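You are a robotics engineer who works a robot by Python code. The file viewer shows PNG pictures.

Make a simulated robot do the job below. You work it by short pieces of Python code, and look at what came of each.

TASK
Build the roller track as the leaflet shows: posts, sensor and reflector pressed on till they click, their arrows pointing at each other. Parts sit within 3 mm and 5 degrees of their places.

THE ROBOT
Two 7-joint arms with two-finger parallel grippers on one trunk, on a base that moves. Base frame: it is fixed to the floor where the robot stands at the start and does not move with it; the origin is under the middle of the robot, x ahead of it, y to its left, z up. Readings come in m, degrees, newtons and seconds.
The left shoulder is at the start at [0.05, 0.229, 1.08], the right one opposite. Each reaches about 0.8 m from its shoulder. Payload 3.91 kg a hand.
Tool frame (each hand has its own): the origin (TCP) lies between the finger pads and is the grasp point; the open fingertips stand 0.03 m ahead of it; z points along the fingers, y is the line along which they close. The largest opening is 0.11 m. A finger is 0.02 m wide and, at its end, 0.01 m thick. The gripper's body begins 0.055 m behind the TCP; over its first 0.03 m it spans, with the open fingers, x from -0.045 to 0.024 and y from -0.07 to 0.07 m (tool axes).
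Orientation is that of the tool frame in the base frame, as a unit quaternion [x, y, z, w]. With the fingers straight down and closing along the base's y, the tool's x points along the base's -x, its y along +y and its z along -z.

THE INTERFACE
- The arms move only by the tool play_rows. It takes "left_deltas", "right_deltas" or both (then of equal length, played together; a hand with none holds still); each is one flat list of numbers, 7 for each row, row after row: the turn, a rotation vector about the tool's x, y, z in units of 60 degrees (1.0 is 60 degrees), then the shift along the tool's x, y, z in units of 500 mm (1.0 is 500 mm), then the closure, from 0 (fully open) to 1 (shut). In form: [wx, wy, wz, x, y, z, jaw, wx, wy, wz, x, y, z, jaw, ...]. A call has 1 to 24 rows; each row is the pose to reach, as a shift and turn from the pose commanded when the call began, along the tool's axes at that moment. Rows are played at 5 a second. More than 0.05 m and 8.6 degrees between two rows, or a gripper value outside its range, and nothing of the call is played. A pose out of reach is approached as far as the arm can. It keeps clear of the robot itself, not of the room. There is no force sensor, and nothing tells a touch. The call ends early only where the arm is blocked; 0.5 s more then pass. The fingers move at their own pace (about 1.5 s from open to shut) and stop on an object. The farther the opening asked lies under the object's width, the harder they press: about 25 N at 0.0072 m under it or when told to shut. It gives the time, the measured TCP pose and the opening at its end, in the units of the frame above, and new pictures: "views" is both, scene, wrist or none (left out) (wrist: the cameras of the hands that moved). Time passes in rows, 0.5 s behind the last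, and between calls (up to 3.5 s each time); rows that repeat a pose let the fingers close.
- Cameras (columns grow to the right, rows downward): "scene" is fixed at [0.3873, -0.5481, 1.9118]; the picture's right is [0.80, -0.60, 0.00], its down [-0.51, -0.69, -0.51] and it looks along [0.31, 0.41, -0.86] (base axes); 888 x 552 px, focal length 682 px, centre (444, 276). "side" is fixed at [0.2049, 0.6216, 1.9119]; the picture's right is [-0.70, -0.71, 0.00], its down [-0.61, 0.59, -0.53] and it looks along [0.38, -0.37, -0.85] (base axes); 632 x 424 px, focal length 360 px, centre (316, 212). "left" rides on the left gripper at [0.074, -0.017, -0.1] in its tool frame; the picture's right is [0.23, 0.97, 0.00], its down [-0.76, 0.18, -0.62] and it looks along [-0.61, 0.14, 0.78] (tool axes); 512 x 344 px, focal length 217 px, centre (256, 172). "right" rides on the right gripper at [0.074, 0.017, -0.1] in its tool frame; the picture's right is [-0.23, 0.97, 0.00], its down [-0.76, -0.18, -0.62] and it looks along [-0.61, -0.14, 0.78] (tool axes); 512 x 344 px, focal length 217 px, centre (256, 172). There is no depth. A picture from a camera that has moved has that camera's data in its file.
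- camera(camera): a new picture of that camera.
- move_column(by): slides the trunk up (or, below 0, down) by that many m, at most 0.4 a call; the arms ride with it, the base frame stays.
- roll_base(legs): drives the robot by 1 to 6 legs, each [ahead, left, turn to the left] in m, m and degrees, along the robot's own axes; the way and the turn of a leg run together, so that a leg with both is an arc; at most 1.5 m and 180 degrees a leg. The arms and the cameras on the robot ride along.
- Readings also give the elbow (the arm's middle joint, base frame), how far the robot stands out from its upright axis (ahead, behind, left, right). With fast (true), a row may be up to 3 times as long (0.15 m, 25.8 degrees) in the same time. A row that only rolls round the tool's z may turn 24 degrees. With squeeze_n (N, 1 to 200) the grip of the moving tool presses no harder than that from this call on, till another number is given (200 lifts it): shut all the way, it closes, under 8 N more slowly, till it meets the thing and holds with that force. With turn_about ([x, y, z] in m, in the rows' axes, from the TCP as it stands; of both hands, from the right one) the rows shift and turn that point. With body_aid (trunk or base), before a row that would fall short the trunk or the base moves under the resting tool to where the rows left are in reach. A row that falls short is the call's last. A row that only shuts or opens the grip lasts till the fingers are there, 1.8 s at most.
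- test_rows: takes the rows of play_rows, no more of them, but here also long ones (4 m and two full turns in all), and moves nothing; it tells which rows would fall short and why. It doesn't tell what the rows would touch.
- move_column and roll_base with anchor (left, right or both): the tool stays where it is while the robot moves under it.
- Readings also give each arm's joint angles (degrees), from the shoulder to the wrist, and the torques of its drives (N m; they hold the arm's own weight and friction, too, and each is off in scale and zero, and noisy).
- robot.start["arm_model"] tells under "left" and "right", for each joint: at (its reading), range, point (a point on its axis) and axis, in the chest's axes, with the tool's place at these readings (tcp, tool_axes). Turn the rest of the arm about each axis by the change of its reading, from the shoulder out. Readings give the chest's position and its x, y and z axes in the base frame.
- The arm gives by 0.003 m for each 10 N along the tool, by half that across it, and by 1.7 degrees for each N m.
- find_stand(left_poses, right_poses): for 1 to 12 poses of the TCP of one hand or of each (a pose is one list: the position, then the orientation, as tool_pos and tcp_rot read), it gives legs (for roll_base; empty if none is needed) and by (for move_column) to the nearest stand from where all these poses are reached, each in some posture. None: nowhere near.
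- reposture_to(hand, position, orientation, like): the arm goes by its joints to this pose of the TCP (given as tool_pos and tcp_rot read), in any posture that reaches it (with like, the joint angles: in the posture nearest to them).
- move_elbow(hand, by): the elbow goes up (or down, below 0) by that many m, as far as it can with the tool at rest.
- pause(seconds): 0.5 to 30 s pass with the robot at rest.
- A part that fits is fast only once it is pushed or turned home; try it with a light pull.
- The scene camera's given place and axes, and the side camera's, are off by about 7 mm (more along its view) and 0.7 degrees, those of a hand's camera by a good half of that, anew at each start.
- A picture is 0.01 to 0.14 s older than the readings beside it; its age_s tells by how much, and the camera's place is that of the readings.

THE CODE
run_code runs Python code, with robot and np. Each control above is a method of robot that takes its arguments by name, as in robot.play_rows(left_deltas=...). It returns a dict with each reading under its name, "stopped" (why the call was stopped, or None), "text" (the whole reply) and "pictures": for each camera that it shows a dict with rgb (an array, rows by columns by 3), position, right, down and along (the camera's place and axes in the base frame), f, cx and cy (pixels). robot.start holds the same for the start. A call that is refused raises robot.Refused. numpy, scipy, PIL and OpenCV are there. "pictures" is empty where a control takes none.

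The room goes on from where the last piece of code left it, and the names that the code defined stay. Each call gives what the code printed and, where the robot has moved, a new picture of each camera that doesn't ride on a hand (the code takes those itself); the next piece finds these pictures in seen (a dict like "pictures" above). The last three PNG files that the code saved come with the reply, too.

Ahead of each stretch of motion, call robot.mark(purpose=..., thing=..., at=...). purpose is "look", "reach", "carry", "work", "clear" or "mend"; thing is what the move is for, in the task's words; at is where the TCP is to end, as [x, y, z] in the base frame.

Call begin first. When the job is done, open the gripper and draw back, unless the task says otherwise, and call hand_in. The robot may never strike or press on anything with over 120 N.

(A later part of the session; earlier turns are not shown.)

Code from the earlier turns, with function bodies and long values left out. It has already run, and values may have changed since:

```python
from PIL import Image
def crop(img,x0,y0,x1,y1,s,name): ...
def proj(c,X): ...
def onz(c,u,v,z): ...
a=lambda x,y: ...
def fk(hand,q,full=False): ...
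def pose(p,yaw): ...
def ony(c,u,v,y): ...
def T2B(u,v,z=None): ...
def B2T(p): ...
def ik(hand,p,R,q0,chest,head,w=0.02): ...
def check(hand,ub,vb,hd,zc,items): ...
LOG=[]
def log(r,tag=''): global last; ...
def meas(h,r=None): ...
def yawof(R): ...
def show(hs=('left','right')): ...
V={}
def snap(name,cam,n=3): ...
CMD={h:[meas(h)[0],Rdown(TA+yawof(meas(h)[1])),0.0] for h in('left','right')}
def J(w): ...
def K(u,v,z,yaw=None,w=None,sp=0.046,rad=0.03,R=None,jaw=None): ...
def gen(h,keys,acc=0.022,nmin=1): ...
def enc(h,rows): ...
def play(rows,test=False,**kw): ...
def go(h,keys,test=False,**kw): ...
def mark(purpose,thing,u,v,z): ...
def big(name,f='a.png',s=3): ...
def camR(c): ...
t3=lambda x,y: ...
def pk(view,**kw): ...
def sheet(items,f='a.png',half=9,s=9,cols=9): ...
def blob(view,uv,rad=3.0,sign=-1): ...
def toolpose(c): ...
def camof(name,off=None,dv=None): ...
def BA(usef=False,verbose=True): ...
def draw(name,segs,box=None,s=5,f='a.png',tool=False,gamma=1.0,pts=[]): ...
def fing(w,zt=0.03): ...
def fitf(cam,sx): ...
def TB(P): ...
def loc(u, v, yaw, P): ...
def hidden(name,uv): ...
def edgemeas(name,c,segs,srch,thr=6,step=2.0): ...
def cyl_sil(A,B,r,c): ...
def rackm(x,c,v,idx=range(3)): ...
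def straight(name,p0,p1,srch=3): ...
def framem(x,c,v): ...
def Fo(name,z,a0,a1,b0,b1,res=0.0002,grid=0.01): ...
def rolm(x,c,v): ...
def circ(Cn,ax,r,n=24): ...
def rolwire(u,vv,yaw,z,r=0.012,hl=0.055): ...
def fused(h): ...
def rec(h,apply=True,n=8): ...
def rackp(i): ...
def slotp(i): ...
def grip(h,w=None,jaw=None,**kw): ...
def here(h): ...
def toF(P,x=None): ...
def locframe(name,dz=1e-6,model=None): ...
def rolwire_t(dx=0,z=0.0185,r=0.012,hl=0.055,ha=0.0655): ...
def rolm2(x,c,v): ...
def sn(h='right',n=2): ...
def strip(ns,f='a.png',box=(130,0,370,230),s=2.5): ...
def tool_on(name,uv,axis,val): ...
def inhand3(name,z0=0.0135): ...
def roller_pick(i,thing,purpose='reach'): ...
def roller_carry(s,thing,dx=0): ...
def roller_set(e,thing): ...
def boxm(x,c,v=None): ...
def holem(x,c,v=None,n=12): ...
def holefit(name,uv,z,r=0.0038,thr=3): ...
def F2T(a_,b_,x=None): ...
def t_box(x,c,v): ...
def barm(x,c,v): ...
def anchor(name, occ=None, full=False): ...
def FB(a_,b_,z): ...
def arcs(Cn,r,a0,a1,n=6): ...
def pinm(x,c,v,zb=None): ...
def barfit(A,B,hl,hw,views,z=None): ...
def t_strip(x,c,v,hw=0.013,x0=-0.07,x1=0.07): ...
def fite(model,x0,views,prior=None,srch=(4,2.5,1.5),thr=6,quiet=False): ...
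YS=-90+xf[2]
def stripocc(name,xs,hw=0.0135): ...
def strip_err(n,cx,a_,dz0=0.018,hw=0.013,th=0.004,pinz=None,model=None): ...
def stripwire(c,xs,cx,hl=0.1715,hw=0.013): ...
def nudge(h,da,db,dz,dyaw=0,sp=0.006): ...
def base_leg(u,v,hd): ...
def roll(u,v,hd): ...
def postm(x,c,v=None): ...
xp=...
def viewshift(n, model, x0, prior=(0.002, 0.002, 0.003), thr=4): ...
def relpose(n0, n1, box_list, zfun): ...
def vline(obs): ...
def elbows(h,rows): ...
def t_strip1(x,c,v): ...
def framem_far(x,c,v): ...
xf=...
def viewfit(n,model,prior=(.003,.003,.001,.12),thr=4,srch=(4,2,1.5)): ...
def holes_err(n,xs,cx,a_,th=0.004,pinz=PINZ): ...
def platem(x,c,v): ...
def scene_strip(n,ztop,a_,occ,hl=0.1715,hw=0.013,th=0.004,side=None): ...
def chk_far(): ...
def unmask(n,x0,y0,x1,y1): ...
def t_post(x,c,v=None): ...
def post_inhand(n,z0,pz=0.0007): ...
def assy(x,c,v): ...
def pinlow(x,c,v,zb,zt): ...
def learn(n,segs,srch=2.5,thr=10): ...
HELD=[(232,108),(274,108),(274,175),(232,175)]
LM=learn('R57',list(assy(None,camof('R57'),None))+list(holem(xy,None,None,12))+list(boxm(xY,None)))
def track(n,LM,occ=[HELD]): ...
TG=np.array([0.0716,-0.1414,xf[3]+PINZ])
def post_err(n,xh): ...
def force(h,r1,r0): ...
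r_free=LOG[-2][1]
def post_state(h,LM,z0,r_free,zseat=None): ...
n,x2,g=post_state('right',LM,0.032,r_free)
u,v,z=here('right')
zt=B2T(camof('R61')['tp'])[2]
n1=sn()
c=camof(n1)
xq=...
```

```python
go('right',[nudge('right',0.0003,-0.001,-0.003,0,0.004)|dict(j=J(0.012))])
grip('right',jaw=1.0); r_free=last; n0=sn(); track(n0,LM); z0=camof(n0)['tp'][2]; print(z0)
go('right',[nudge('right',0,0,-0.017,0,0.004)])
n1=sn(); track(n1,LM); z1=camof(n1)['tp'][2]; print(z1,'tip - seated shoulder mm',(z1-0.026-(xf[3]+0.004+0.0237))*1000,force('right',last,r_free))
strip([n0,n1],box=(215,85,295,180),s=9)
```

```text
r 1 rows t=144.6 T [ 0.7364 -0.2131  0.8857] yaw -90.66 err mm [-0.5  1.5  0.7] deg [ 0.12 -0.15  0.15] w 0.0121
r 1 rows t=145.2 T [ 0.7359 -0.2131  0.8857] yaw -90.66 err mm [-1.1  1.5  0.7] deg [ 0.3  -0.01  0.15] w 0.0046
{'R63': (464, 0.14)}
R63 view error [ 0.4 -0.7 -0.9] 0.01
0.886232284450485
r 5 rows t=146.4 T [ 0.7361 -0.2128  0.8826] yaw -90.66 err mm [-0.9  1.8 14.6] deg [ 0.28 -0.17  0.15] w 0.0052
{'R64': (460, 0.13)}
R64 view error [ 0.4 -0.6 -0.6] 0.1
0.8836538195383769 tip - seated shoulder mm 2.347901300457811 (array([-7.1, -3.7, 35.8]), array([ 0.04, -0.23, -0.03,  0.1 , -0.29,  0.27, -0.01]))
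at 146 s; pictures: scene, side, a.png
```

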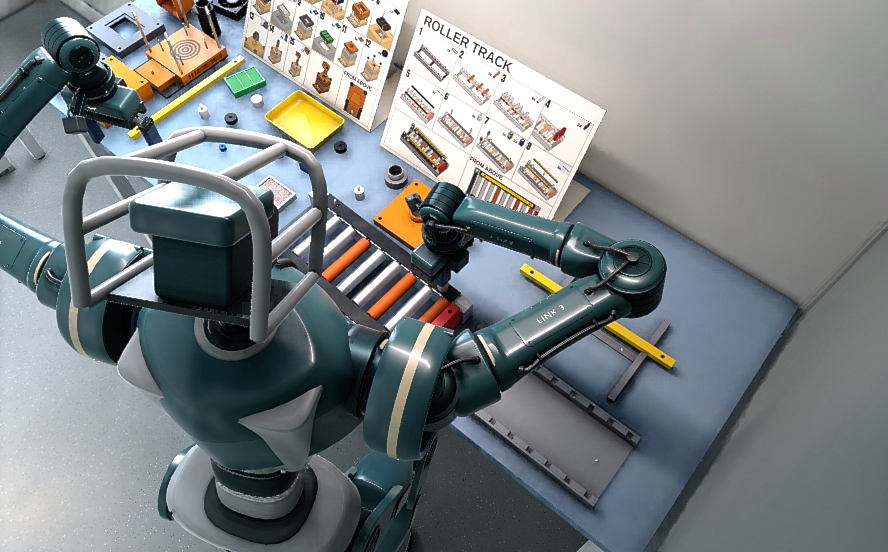

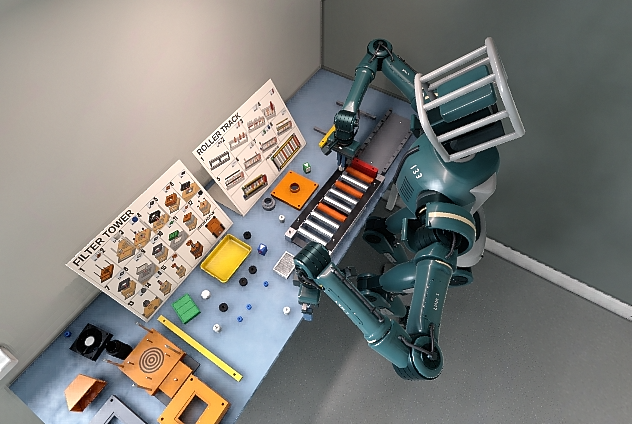

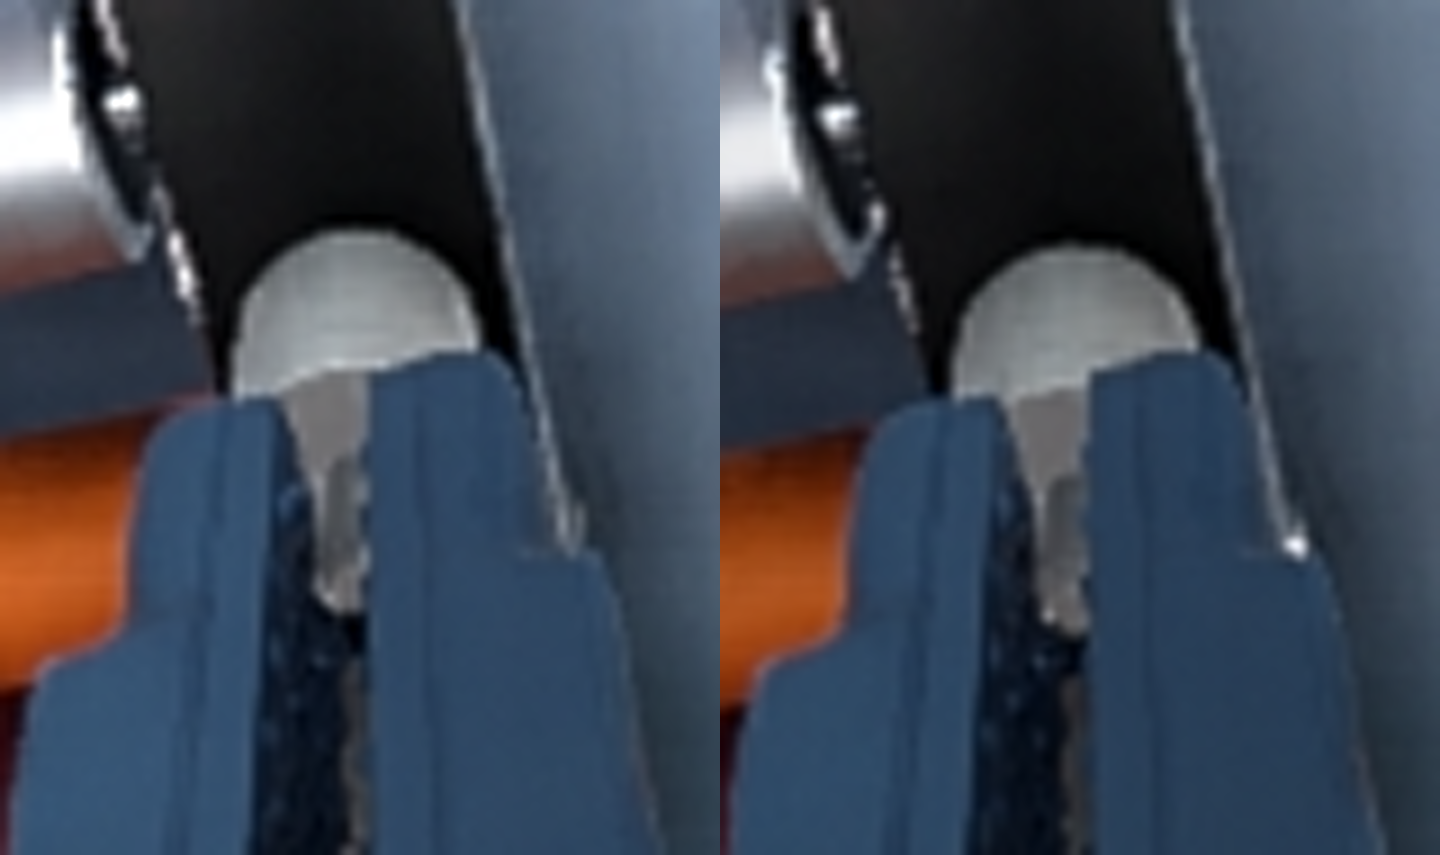

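```python
go('right',[nudge('right',0,0,0.0146+0.0035,0,0.008)])
n2=sn(); track(n2,LM); z2=camof(n2)['tp'][2]; print(z2,(z2-z1)*1000,force('right',last,r_free))
strip([n1,n2],box=(215,85,295,180),s=9)
```

```text
r 3 rows t=147.5 T [ 0.7376 -0.2141  0.8868] yaw -90.75 err mm [0.7 0.5 0.7] deg [0.39 0.06 0.06] w 0.0052
{'R65': (468, 0.15)}
R65 view error [ 0.9 -1.2 -1. ] 0.02
0.8879216194667813 4.2677999284044255 (array([ 0.9,  2.3, -1.5]), array([ 0.02,  0.13, -0.02,  0.06, -0.03, -0.17, -0.03]))
at 147 s; pictures: scene, side, a.png
```

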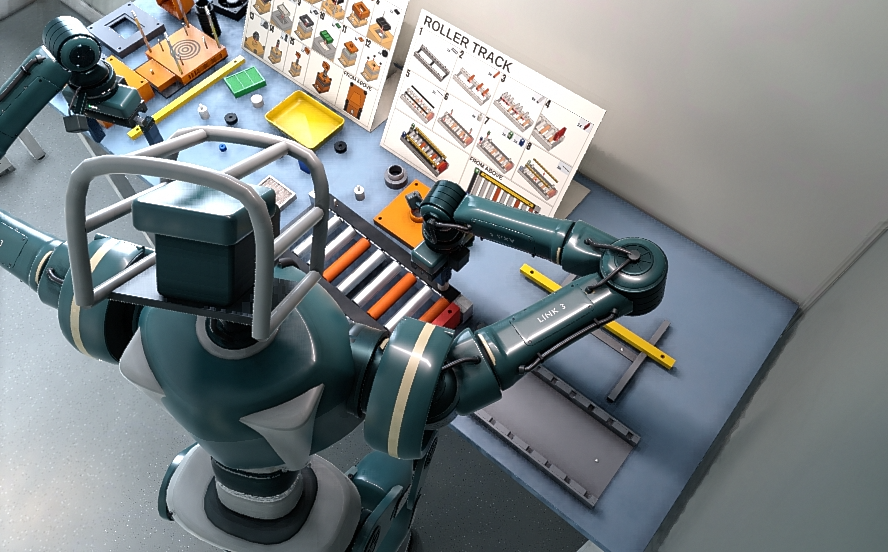

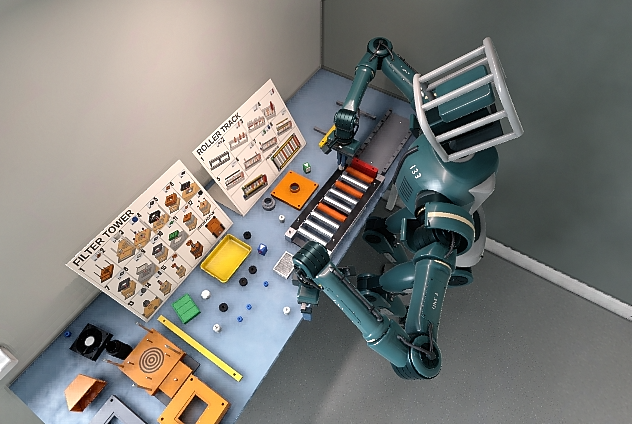

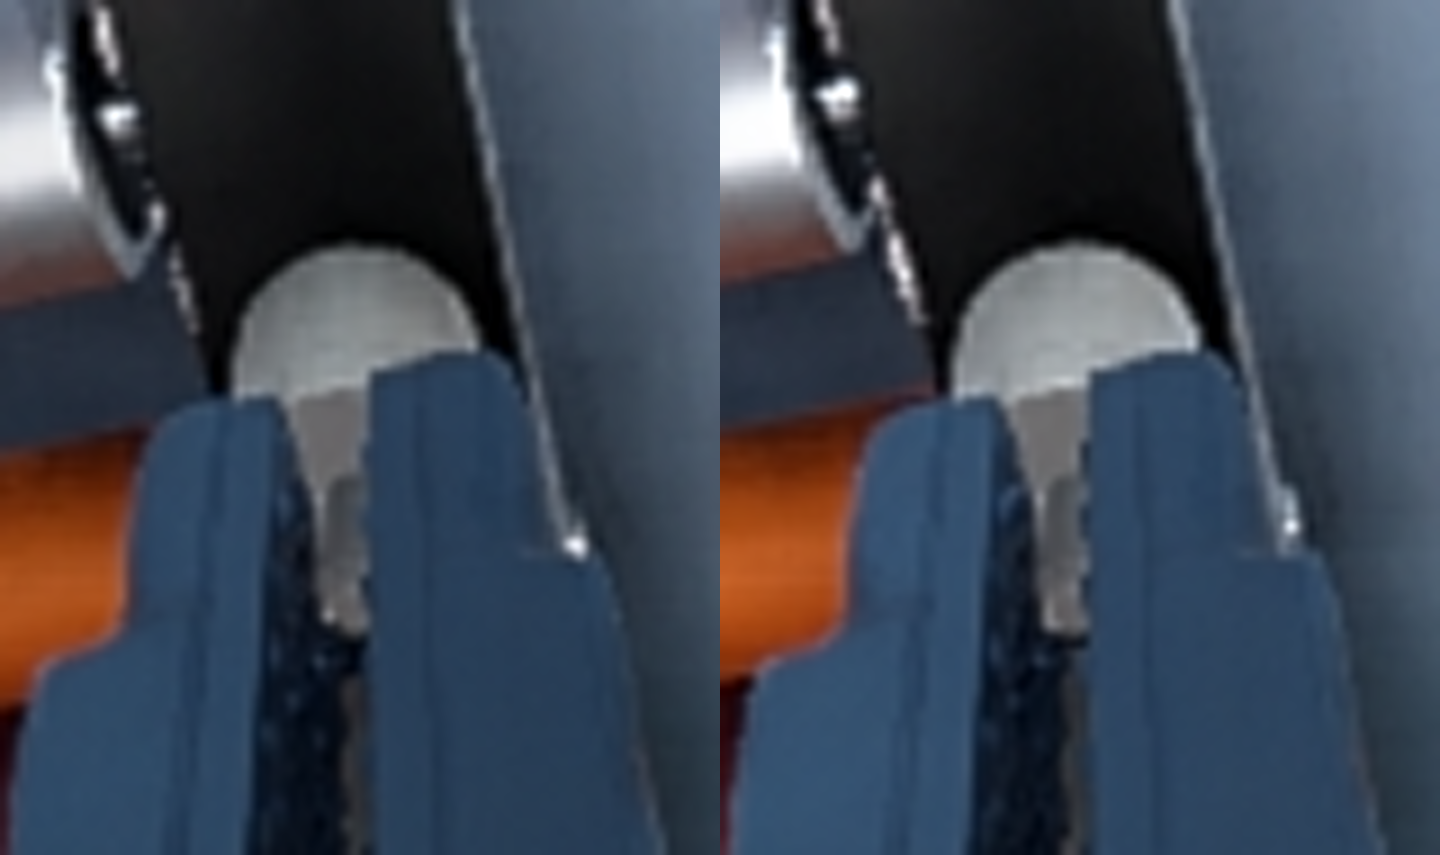

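```python
u,v,z=here('right'); mark('work','post',u,v,0.882)
ZC=0.8826
go('right',[K(u,v,ZC+0.0205,sp=0.01)])
n=sn(); track(n,LM); r_free=last
xh2=post_inhand(n,0.0497,0.0004); print(xh2); e=post_err(n,xh2)
strip([n],box=(215,85,295,180),s=9)
```

```text
r 2 rows t=148.5 T [ 0.7371 -0.2141  0.9043] yaw -90.82 err mm [0.2 0.5 1.2] deg [ 0.21 -0.08 -0.01] w 0.0047
{'R66': (494, 0.09)}
R66 view error [ 0.8 -0.9 -0.3] 0.01
{'R66': (24, 0.11)}
[-0.0005  0.0001  0.0496  1.2173]
post base - pin tip mm [-0.2 -0.4  5.6]
at 149 s; pictures: scene, side, a.png
```

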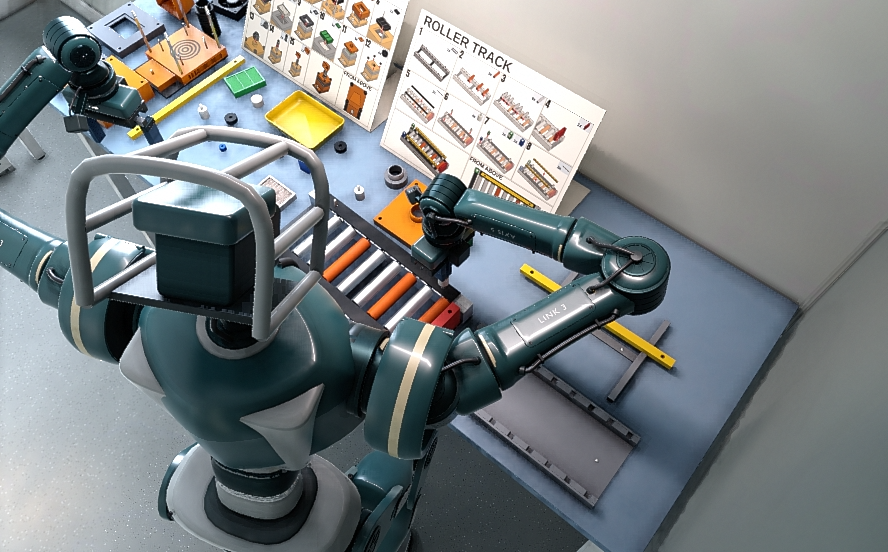

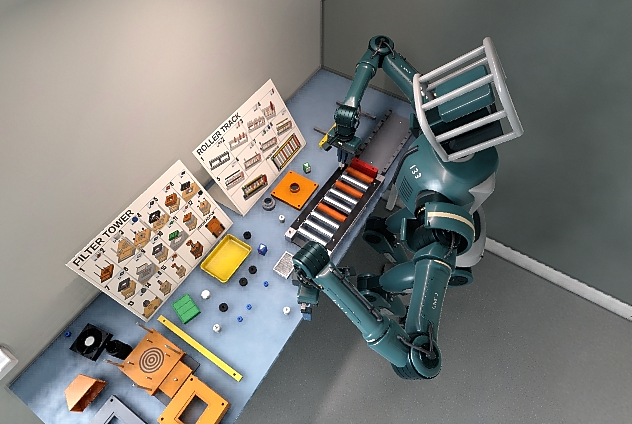

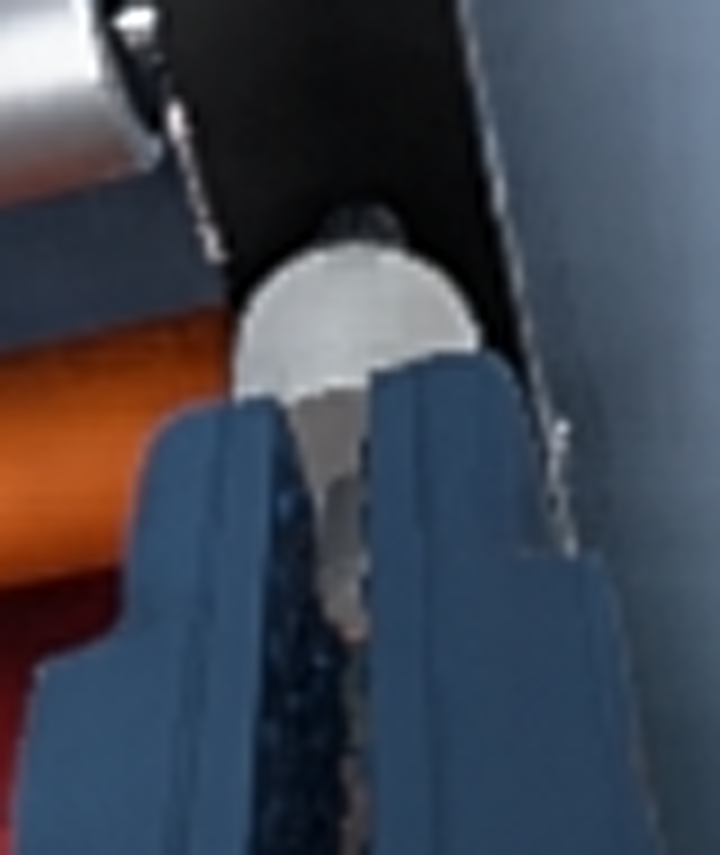

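```python
def pstate(h,LM,tag=''):
    n=sn(h); V[n]['occ']=[HELD]; import io,contextlib
    with contextlib.redirect_stdout(io.StringIO()): track(n,LM)
    z=camof(n)['tp'][2]; print(tag,n,'cmd %.4f'%CMD[h][0][2],'tcp z %.4f'%z,'read %.4f'%meas(h)[0][2],'F',force(h,last,r_free)[0],'w',last[h+'_width']); return n,z
go('right',[K(u,v,ZC+0.011,sp=0.005,rad=0.001),K(u,v,ZC-0.001,sp=0.006)]); n,z=pstate('right',LM)
assert z<ZC+0.005
go('right',[K(u,v,ZC-0.008,sp=0.004)]); pstate('right',LM)
go('right',[K(u,v,ZC-0.021,sp=0.004)]); n2,z2=pstate('right',LM)
strip([n,n2],box=(215,85,295,180),s=9)
```

```text
r 4 rows t=149.8 T [ 0.7362 -0.2131  0.883 ] yaw -90.82 err mm [-0.7  1.5  1.4] deg [ 0.57  0.2  -0.01] w 0.0047
 R67 cmd 0.8816 tcp z 0.8837 read 0.8830 F [-1.3  4.5  6.2] w 0.0047
r 2 rows t=150.5 T [ 0.7363 -0.213   0.883 ] yaw -90.82 err mm [-0.7  1.6  8.4] deg [ 0.39  0.06 -0.01] w 0.0047
 R68 cmd 0.8746 tcp z 0.8837 read 0.8830 F [-3.4  3.5 17.8] w 0.0047
r 4 rows t=151.6 T [ 0.7361 -0.2128  0.8828] yaw -90.66 err mm [-0.9  1.8 21.2] deg [ 0.33 -0.42  0.15] w 0.0047
 R69 cmd 0.8616 tcp z 0.8835 read 0.8828 F [-5.6 -2.  49.4] w 0.0047
at 152 s; pictures: scene, side, a.png
```

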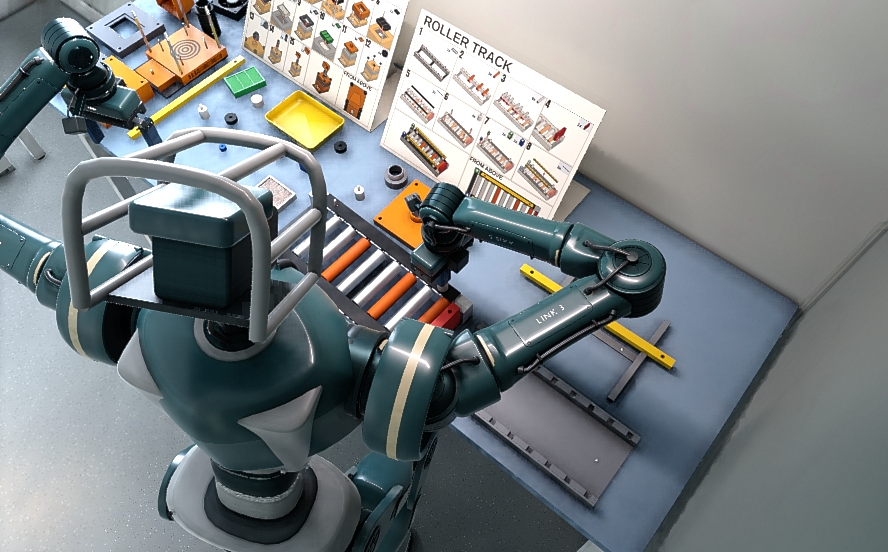

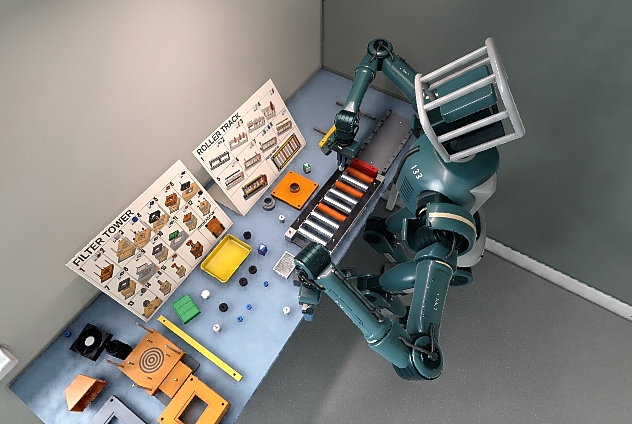

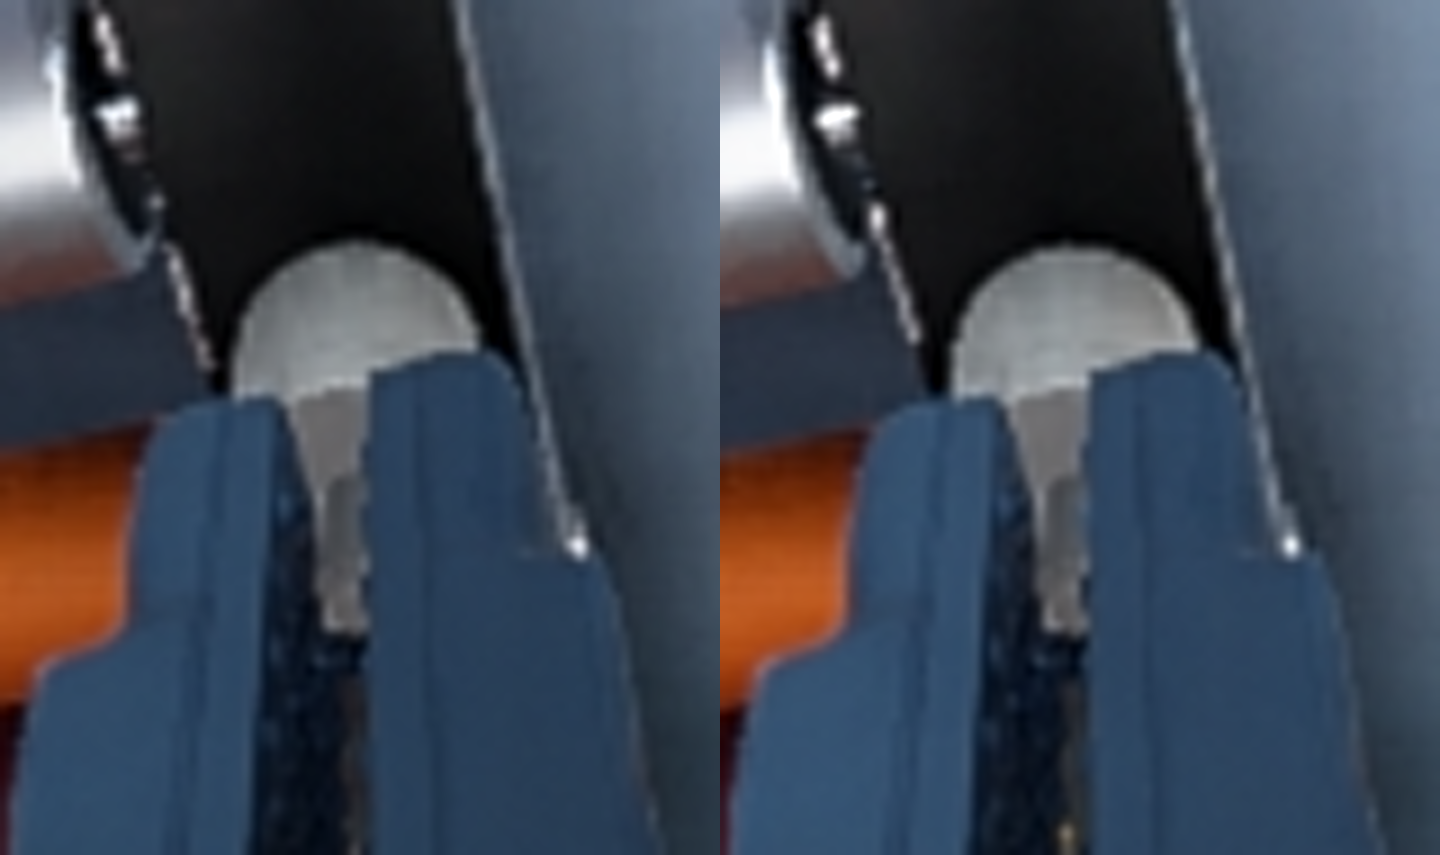

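```python
go('right',[K(u,v,0.8815,sp=0.008,rad=0.0005),K(u,v,0.8848,sp=0.002)]); n3,z3=pstate('right',LM)
strip([n2,n3],box=(215,85,295,180),s=9)
```

```text
r 5 rows t=152.8 T [ 0.7363 -0.2129  0.883 ] yaw -90.82 err mm [-0.7  1.7 -1.8] deg [ 0.32  0.15 -0.01] w 0.0047
 R70 cmd 0.8848 tcp z 0.8837 read 0.8830 F [ 1.2  5.1 -5.5] w 0.0047
at 153 s; pictures: scene, side, a.png
```

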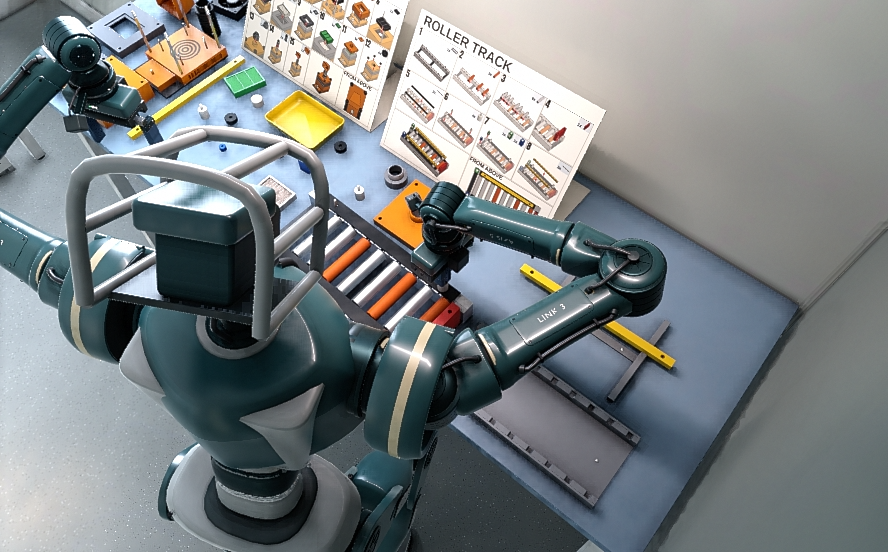

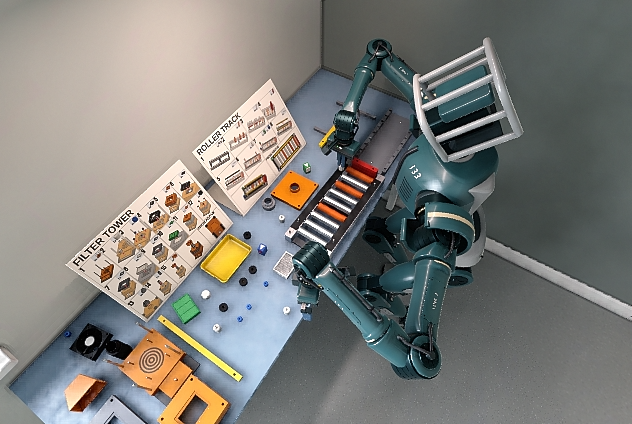

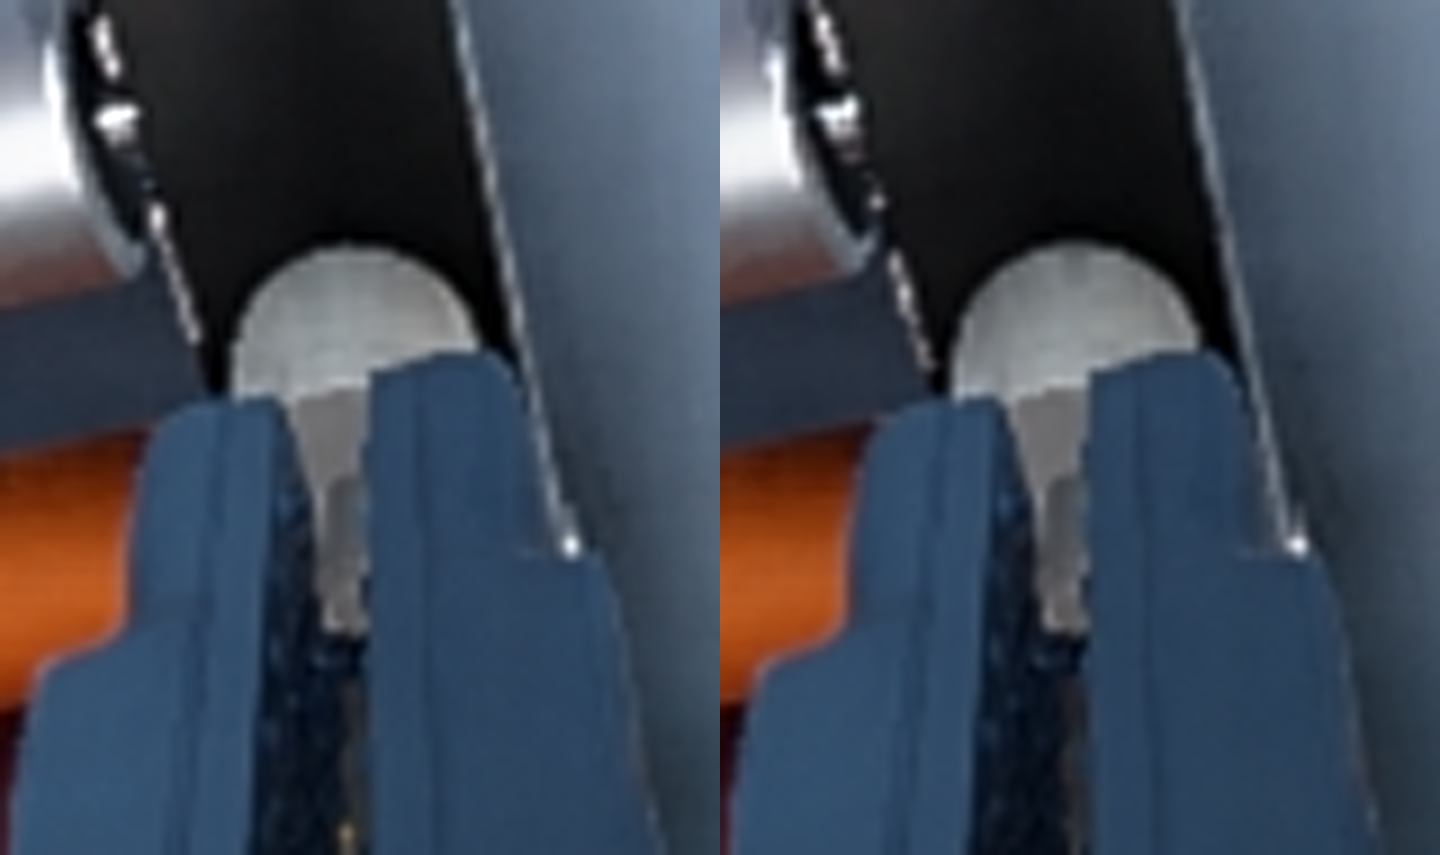

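```python
go('right',[K(u+0.0003,v+0.0008,0.8862,sp=0.002)]); n4,z4=pstate('right',LM)
if z4<0.8846:
    go('right',[K(u+0.0003,v+0.0008,0.8874,sp=0.002)]); n4,z4=pstate('right',LM)
strip([n3,n4],box=(215,85,295,180),s=9)
```

```text
r 1 rows t=153.2 T [ 0.7364 -0.2128  0.883 ] yaw -90.75 err mm [-0.9  1.  -3.2] deg [0.17 0.33 0.06] w 0.0047
 R71 cmd 0.8862 tcp z 0.8836 read 0.8830 F [-1.1  3.9 -5.7] w 0.0047
r 1 rows t=153.7 T [ 0.7369 -0.2131  0.8867] yaw -90.66 err mm [-0.3  0.7 -0.7] deg [0.16 0.17 0.15] w 0.0047
 R72 cmd 0.8874 tcp z 0.8877 read 0.8867 F [-1.1  3.5 -2.4] w 0.0047
at 154 s; pictures: scene, side, a.png
```

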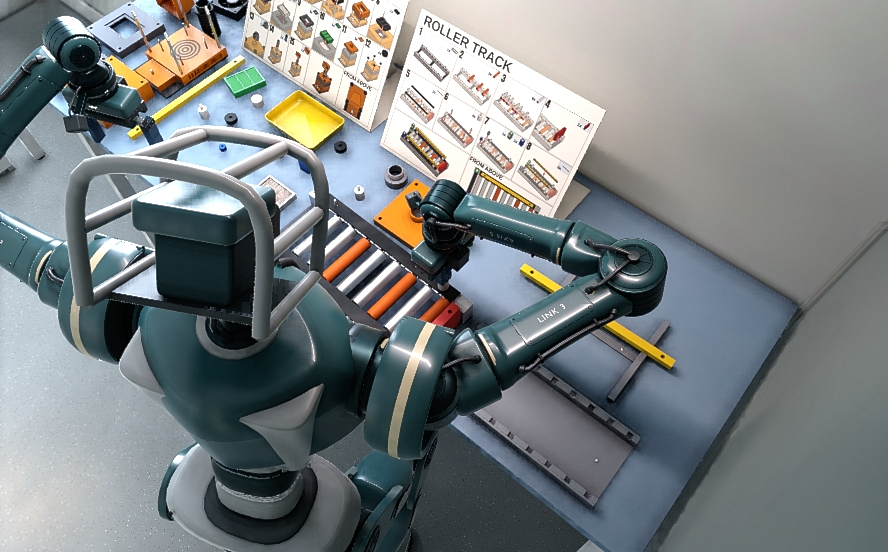

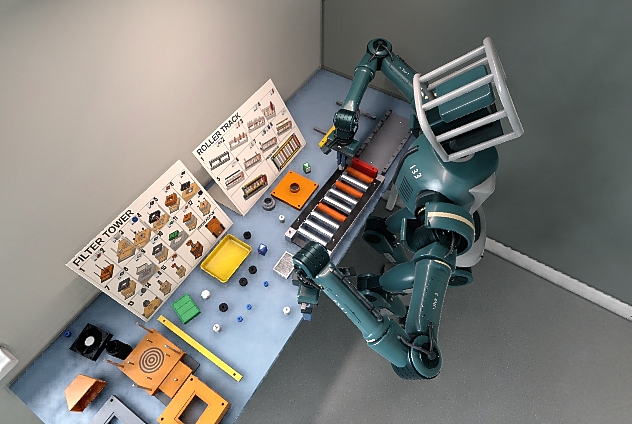

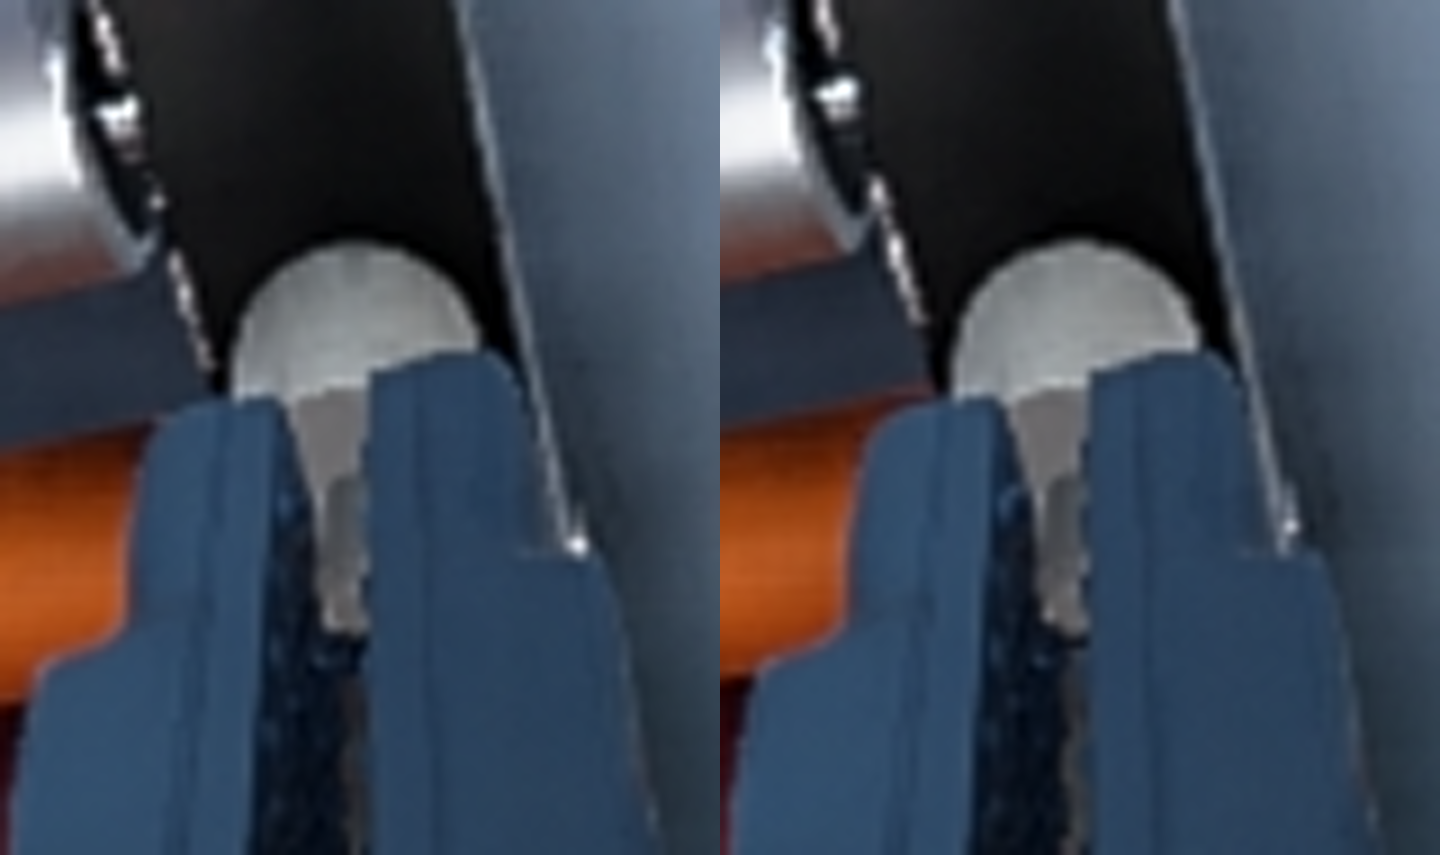

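```python
mark('work','post',u,v,0.883)
go('right',[K(u+0.0001,v+0.0003,ZC+0.0195,sp=0.01)]); r_free=last
n=sn(); track(n,LM); e=post_err(n,xh2)
assert np.abs(e[:2]).max()<0.0013
go('right',[K(u+0.0001,v+0.0003,ZC+0.011,sp=0.005,rad=0.001),K(u+0.0001,v+0.0005,ZC-0.006,sp=0.006)]); n,z=pstate('right',LM,'press')
assert z<ZC+0.003
go('right',[K(u+0.0001,v+0.0005,0.8815,sp=0.006,rad=0.0005),K(u+0.0001,v+0.0005,0.8847,sp=0.002)]); n3,z3=pstate('right',LM,'pull')
```

```text
r 2 rows t=154.7 T [ 0.7371 -0.2139  0.9029] yaw -90.66 err mm [-0.   0.4  0.8] deg [0.14 0.01 0.15] w 0.0047
{'R73': (492, 0.1)}
R73 view error [ 0.8 -1.3 -0.8] -0.01
post base - pin tip mm [ 1.3 -0.2  5.4]
r 5 rows t=155.9 T [ 0.7359 -0.2116  0.884 ] yaw -90.66 err mm [-1.2  2.5  7.4] deg [0.07 0.1  0.15] w 0.0047
press R74 cmd 0.8766 tcp z 0.8837 read 0.8840 F [-4.2  2.  13.5] w 0.0047
r 3 rows t=156.6 T [ 0.736  -0.2116  0.884 ] yaw -90.75 err mm [-1.1  2.5 -0.7] deg [0.01 0.35 0.06] w 0.0047
pull R75 cmd 0.8847 tcp z 0.8837 read 0.8840 F [-1.3  7.1 -5.5] w 0.0047
at 157 s; pictures: scene, side
```

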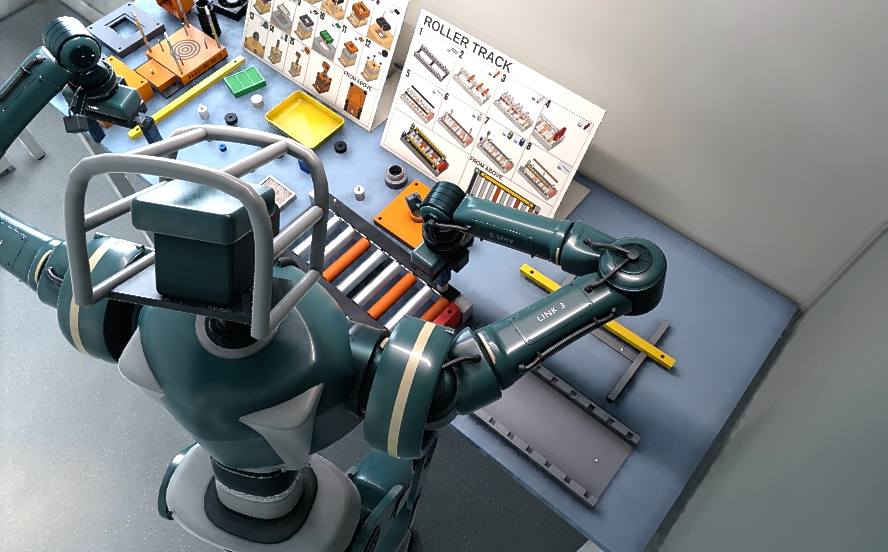

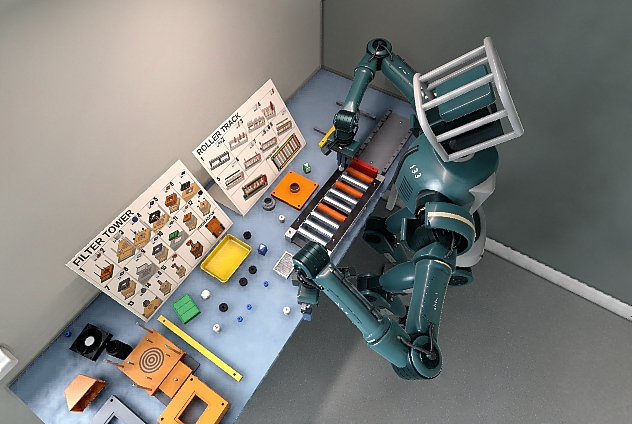

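```python
def findpost(u,v,views):
    x=fite(lambda x,c,v_:postm([x[0],x[1],*xp[2:]],c),[u,v],views,prior=[.005,.005],srch=(5,3,1.5),thr=4); return x
def postguess(v,uv): return B2T(onz(camof(v),*uv,0.7842+0.0237))[:2]
g=postguess('S0',a(757,357)); pA=findpost(*g,['S0','R0','R33']); print(g,pA)
g=postguess('S0',a(104,342)); pB=findpost(*g,['S0','D0','L0','L1']); print(g,pB)
g=postguess('S0',a(130,35)); pC=findpost(*g,['S0','D0','L0','L1']); print(g,pC)
ims=[]
for p,vs in[(pA,['S0','R0','R33','L1']),(pB,['S0','D0','L0','L1']),(pC,['S0','D0','L0','L1'])]:
    row=[]
    for v_ in vs:
        uv=proj(camof(v_),TB([*p,0.8])).astype(int); row.append(draw(v_,postm([*p,*xp[2:]],camof(v_)),(uv[0]-18,uv[1]-18,uv[0]+18,uv[1]+18),9,None))
    ims.append(np.hstack(row))
Image.fromarray(np.vstack(ims)).save('a.png')
check('right',.361,-.2,22.3,1.083,[('postA',*pA,.835,-90),('postAup',*pA,.92,-90),('FL',.741,.066,.885,-90),('FLup',.741,.066,.925,-90)])
```

```text
{'S0': (46, 0.1), 'R0': (46, 0.17), 'R33': (59, 0.2)}
[0.8126 0.0753] [0.8106 0.074 ]
{'S0': (45, 0.19), 'D0': (34, 0.26), 'L0': (45, 0.17), 'L1': (35, 0.16)}
[0.6021 0.3358] [0.6023 0.3357]
{'S0': (48, 0.1), 'D0': (38, 0.23), 'L0': (46, 0.19), 'L1': (42, 0.15)}
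[0.749  0.4951] [0.7485 0.4949]
postA        [ 87.  -8. -98.  51. -88.  82.  -8.] err 0.0000 elbow [ 0.75 -0.22  1.06]
postAup      [ 97.  -8. -97.  53. -79.  88.  -8.] err 0.0000 elbow [ 0.75 -0.22  1.12]
FL           [ 95.  -5. -98.  71. -82.  83.   7.] err 0.0000 elbow [ 0.76 -0.23  1.11]
FLup         [100.  -5. -98.  70. -78.  86.   7.] err 0.0000 elbow [ 0.76 -0.23  1.13]
at 157 s; pictures: a.png
```

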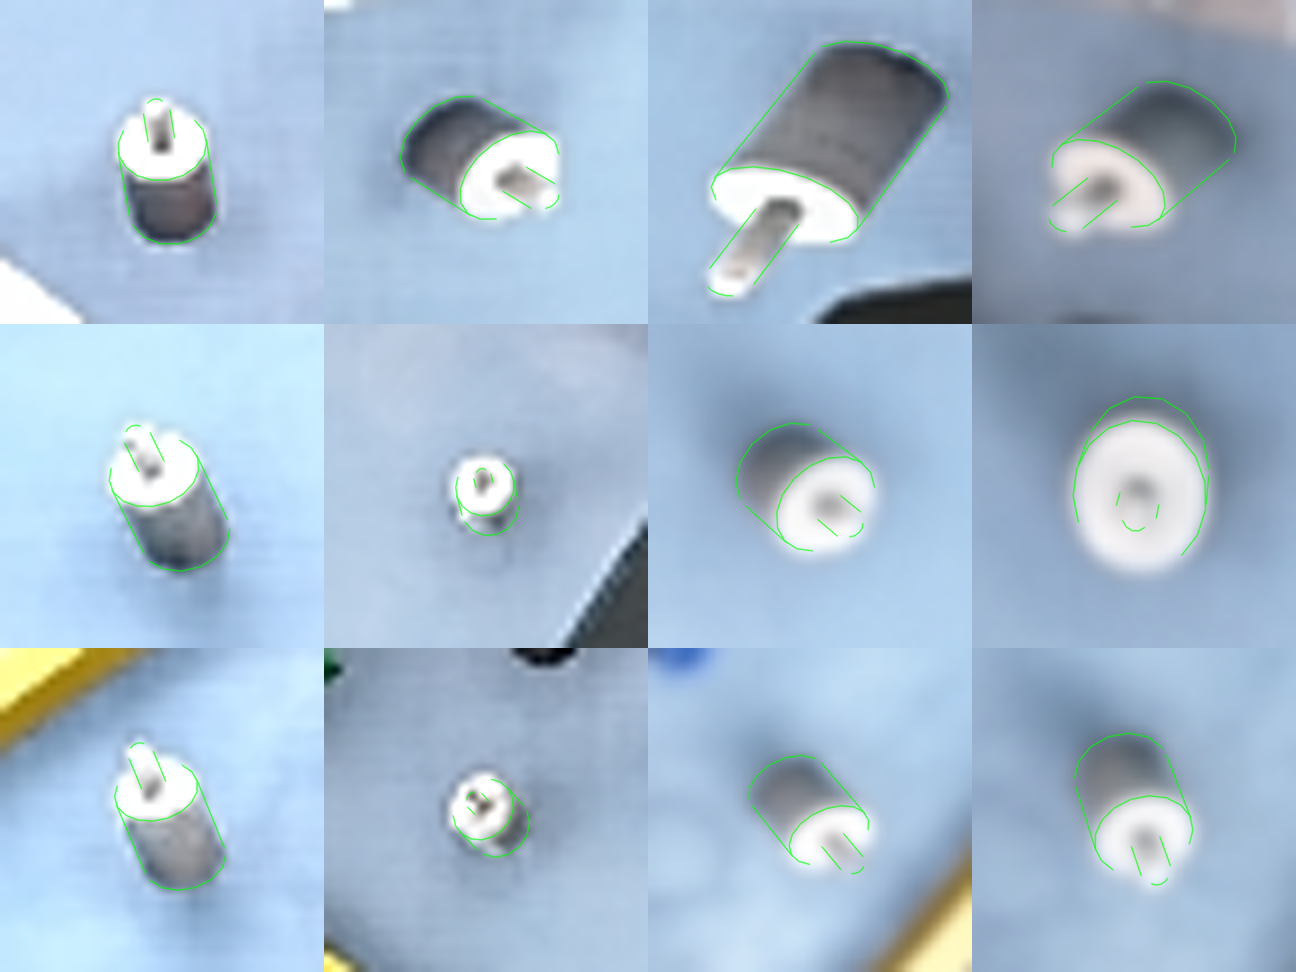

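```python
u0,v0,z0=here('right'); mark('clear','post',u0,v0,0.92)
grip('right',w=0.016)
ZPP=0.8343
mark('reach','second post',pA[0],pA[1],ZPP)
go('right',[K(u0,v0,0.92,sp=0.025,rad=0.018),K(pA[0],pA[1],0.905,YS,rad=0.03),K(pA[0],pA[1],0.858,sp=0.02)])
rec('right'); n=sn(); print(n); c=camof(n)
xpA=[*pA,*xp[2:]]; unmask(n,240,95,268,140)
sh=viewshift(n,postm,xpA,prior=(.002,.002,.0007)); e=B2T(c['tp'])-sh-[pA[0],pA[1],ZPP]; print(sh,e)
draw(n,postm(xpA,c),s=3,gamma=.8); snap('S11','scene'); crop(V['S11']['rgb'],410,255,490,335,10,'b.png')
```

```text
r 1 rows t=157.3 T [ 0.7382 -0.2134  0.8846] yaw -90.82 err mm [ 1.1  0.7 -0.1] deg [-0.28 -0.02 -0.01] w 0.0161
r 10 rows t=159.7 T [0.8109 0.0749 0.8569] yaw -90.82 err mm [ 0.3  0.9 -1.1] deg [-0.34 -0.12 -0.01] w 0.0161
 fused err mm [ 0.9  0.6 -0.1] deg [-0.32 -0.08  0.04] corr [ 0.2  0.1 -0.2] [-0.04 -0.01 -0.01]
R76
{'R76': (55, 0.26)}
[0.0011 0.0011 0.0003] [-0.0002 -0.0005  0.0233]
at 160 s; pictures: scene, side, a.png, b.png
```

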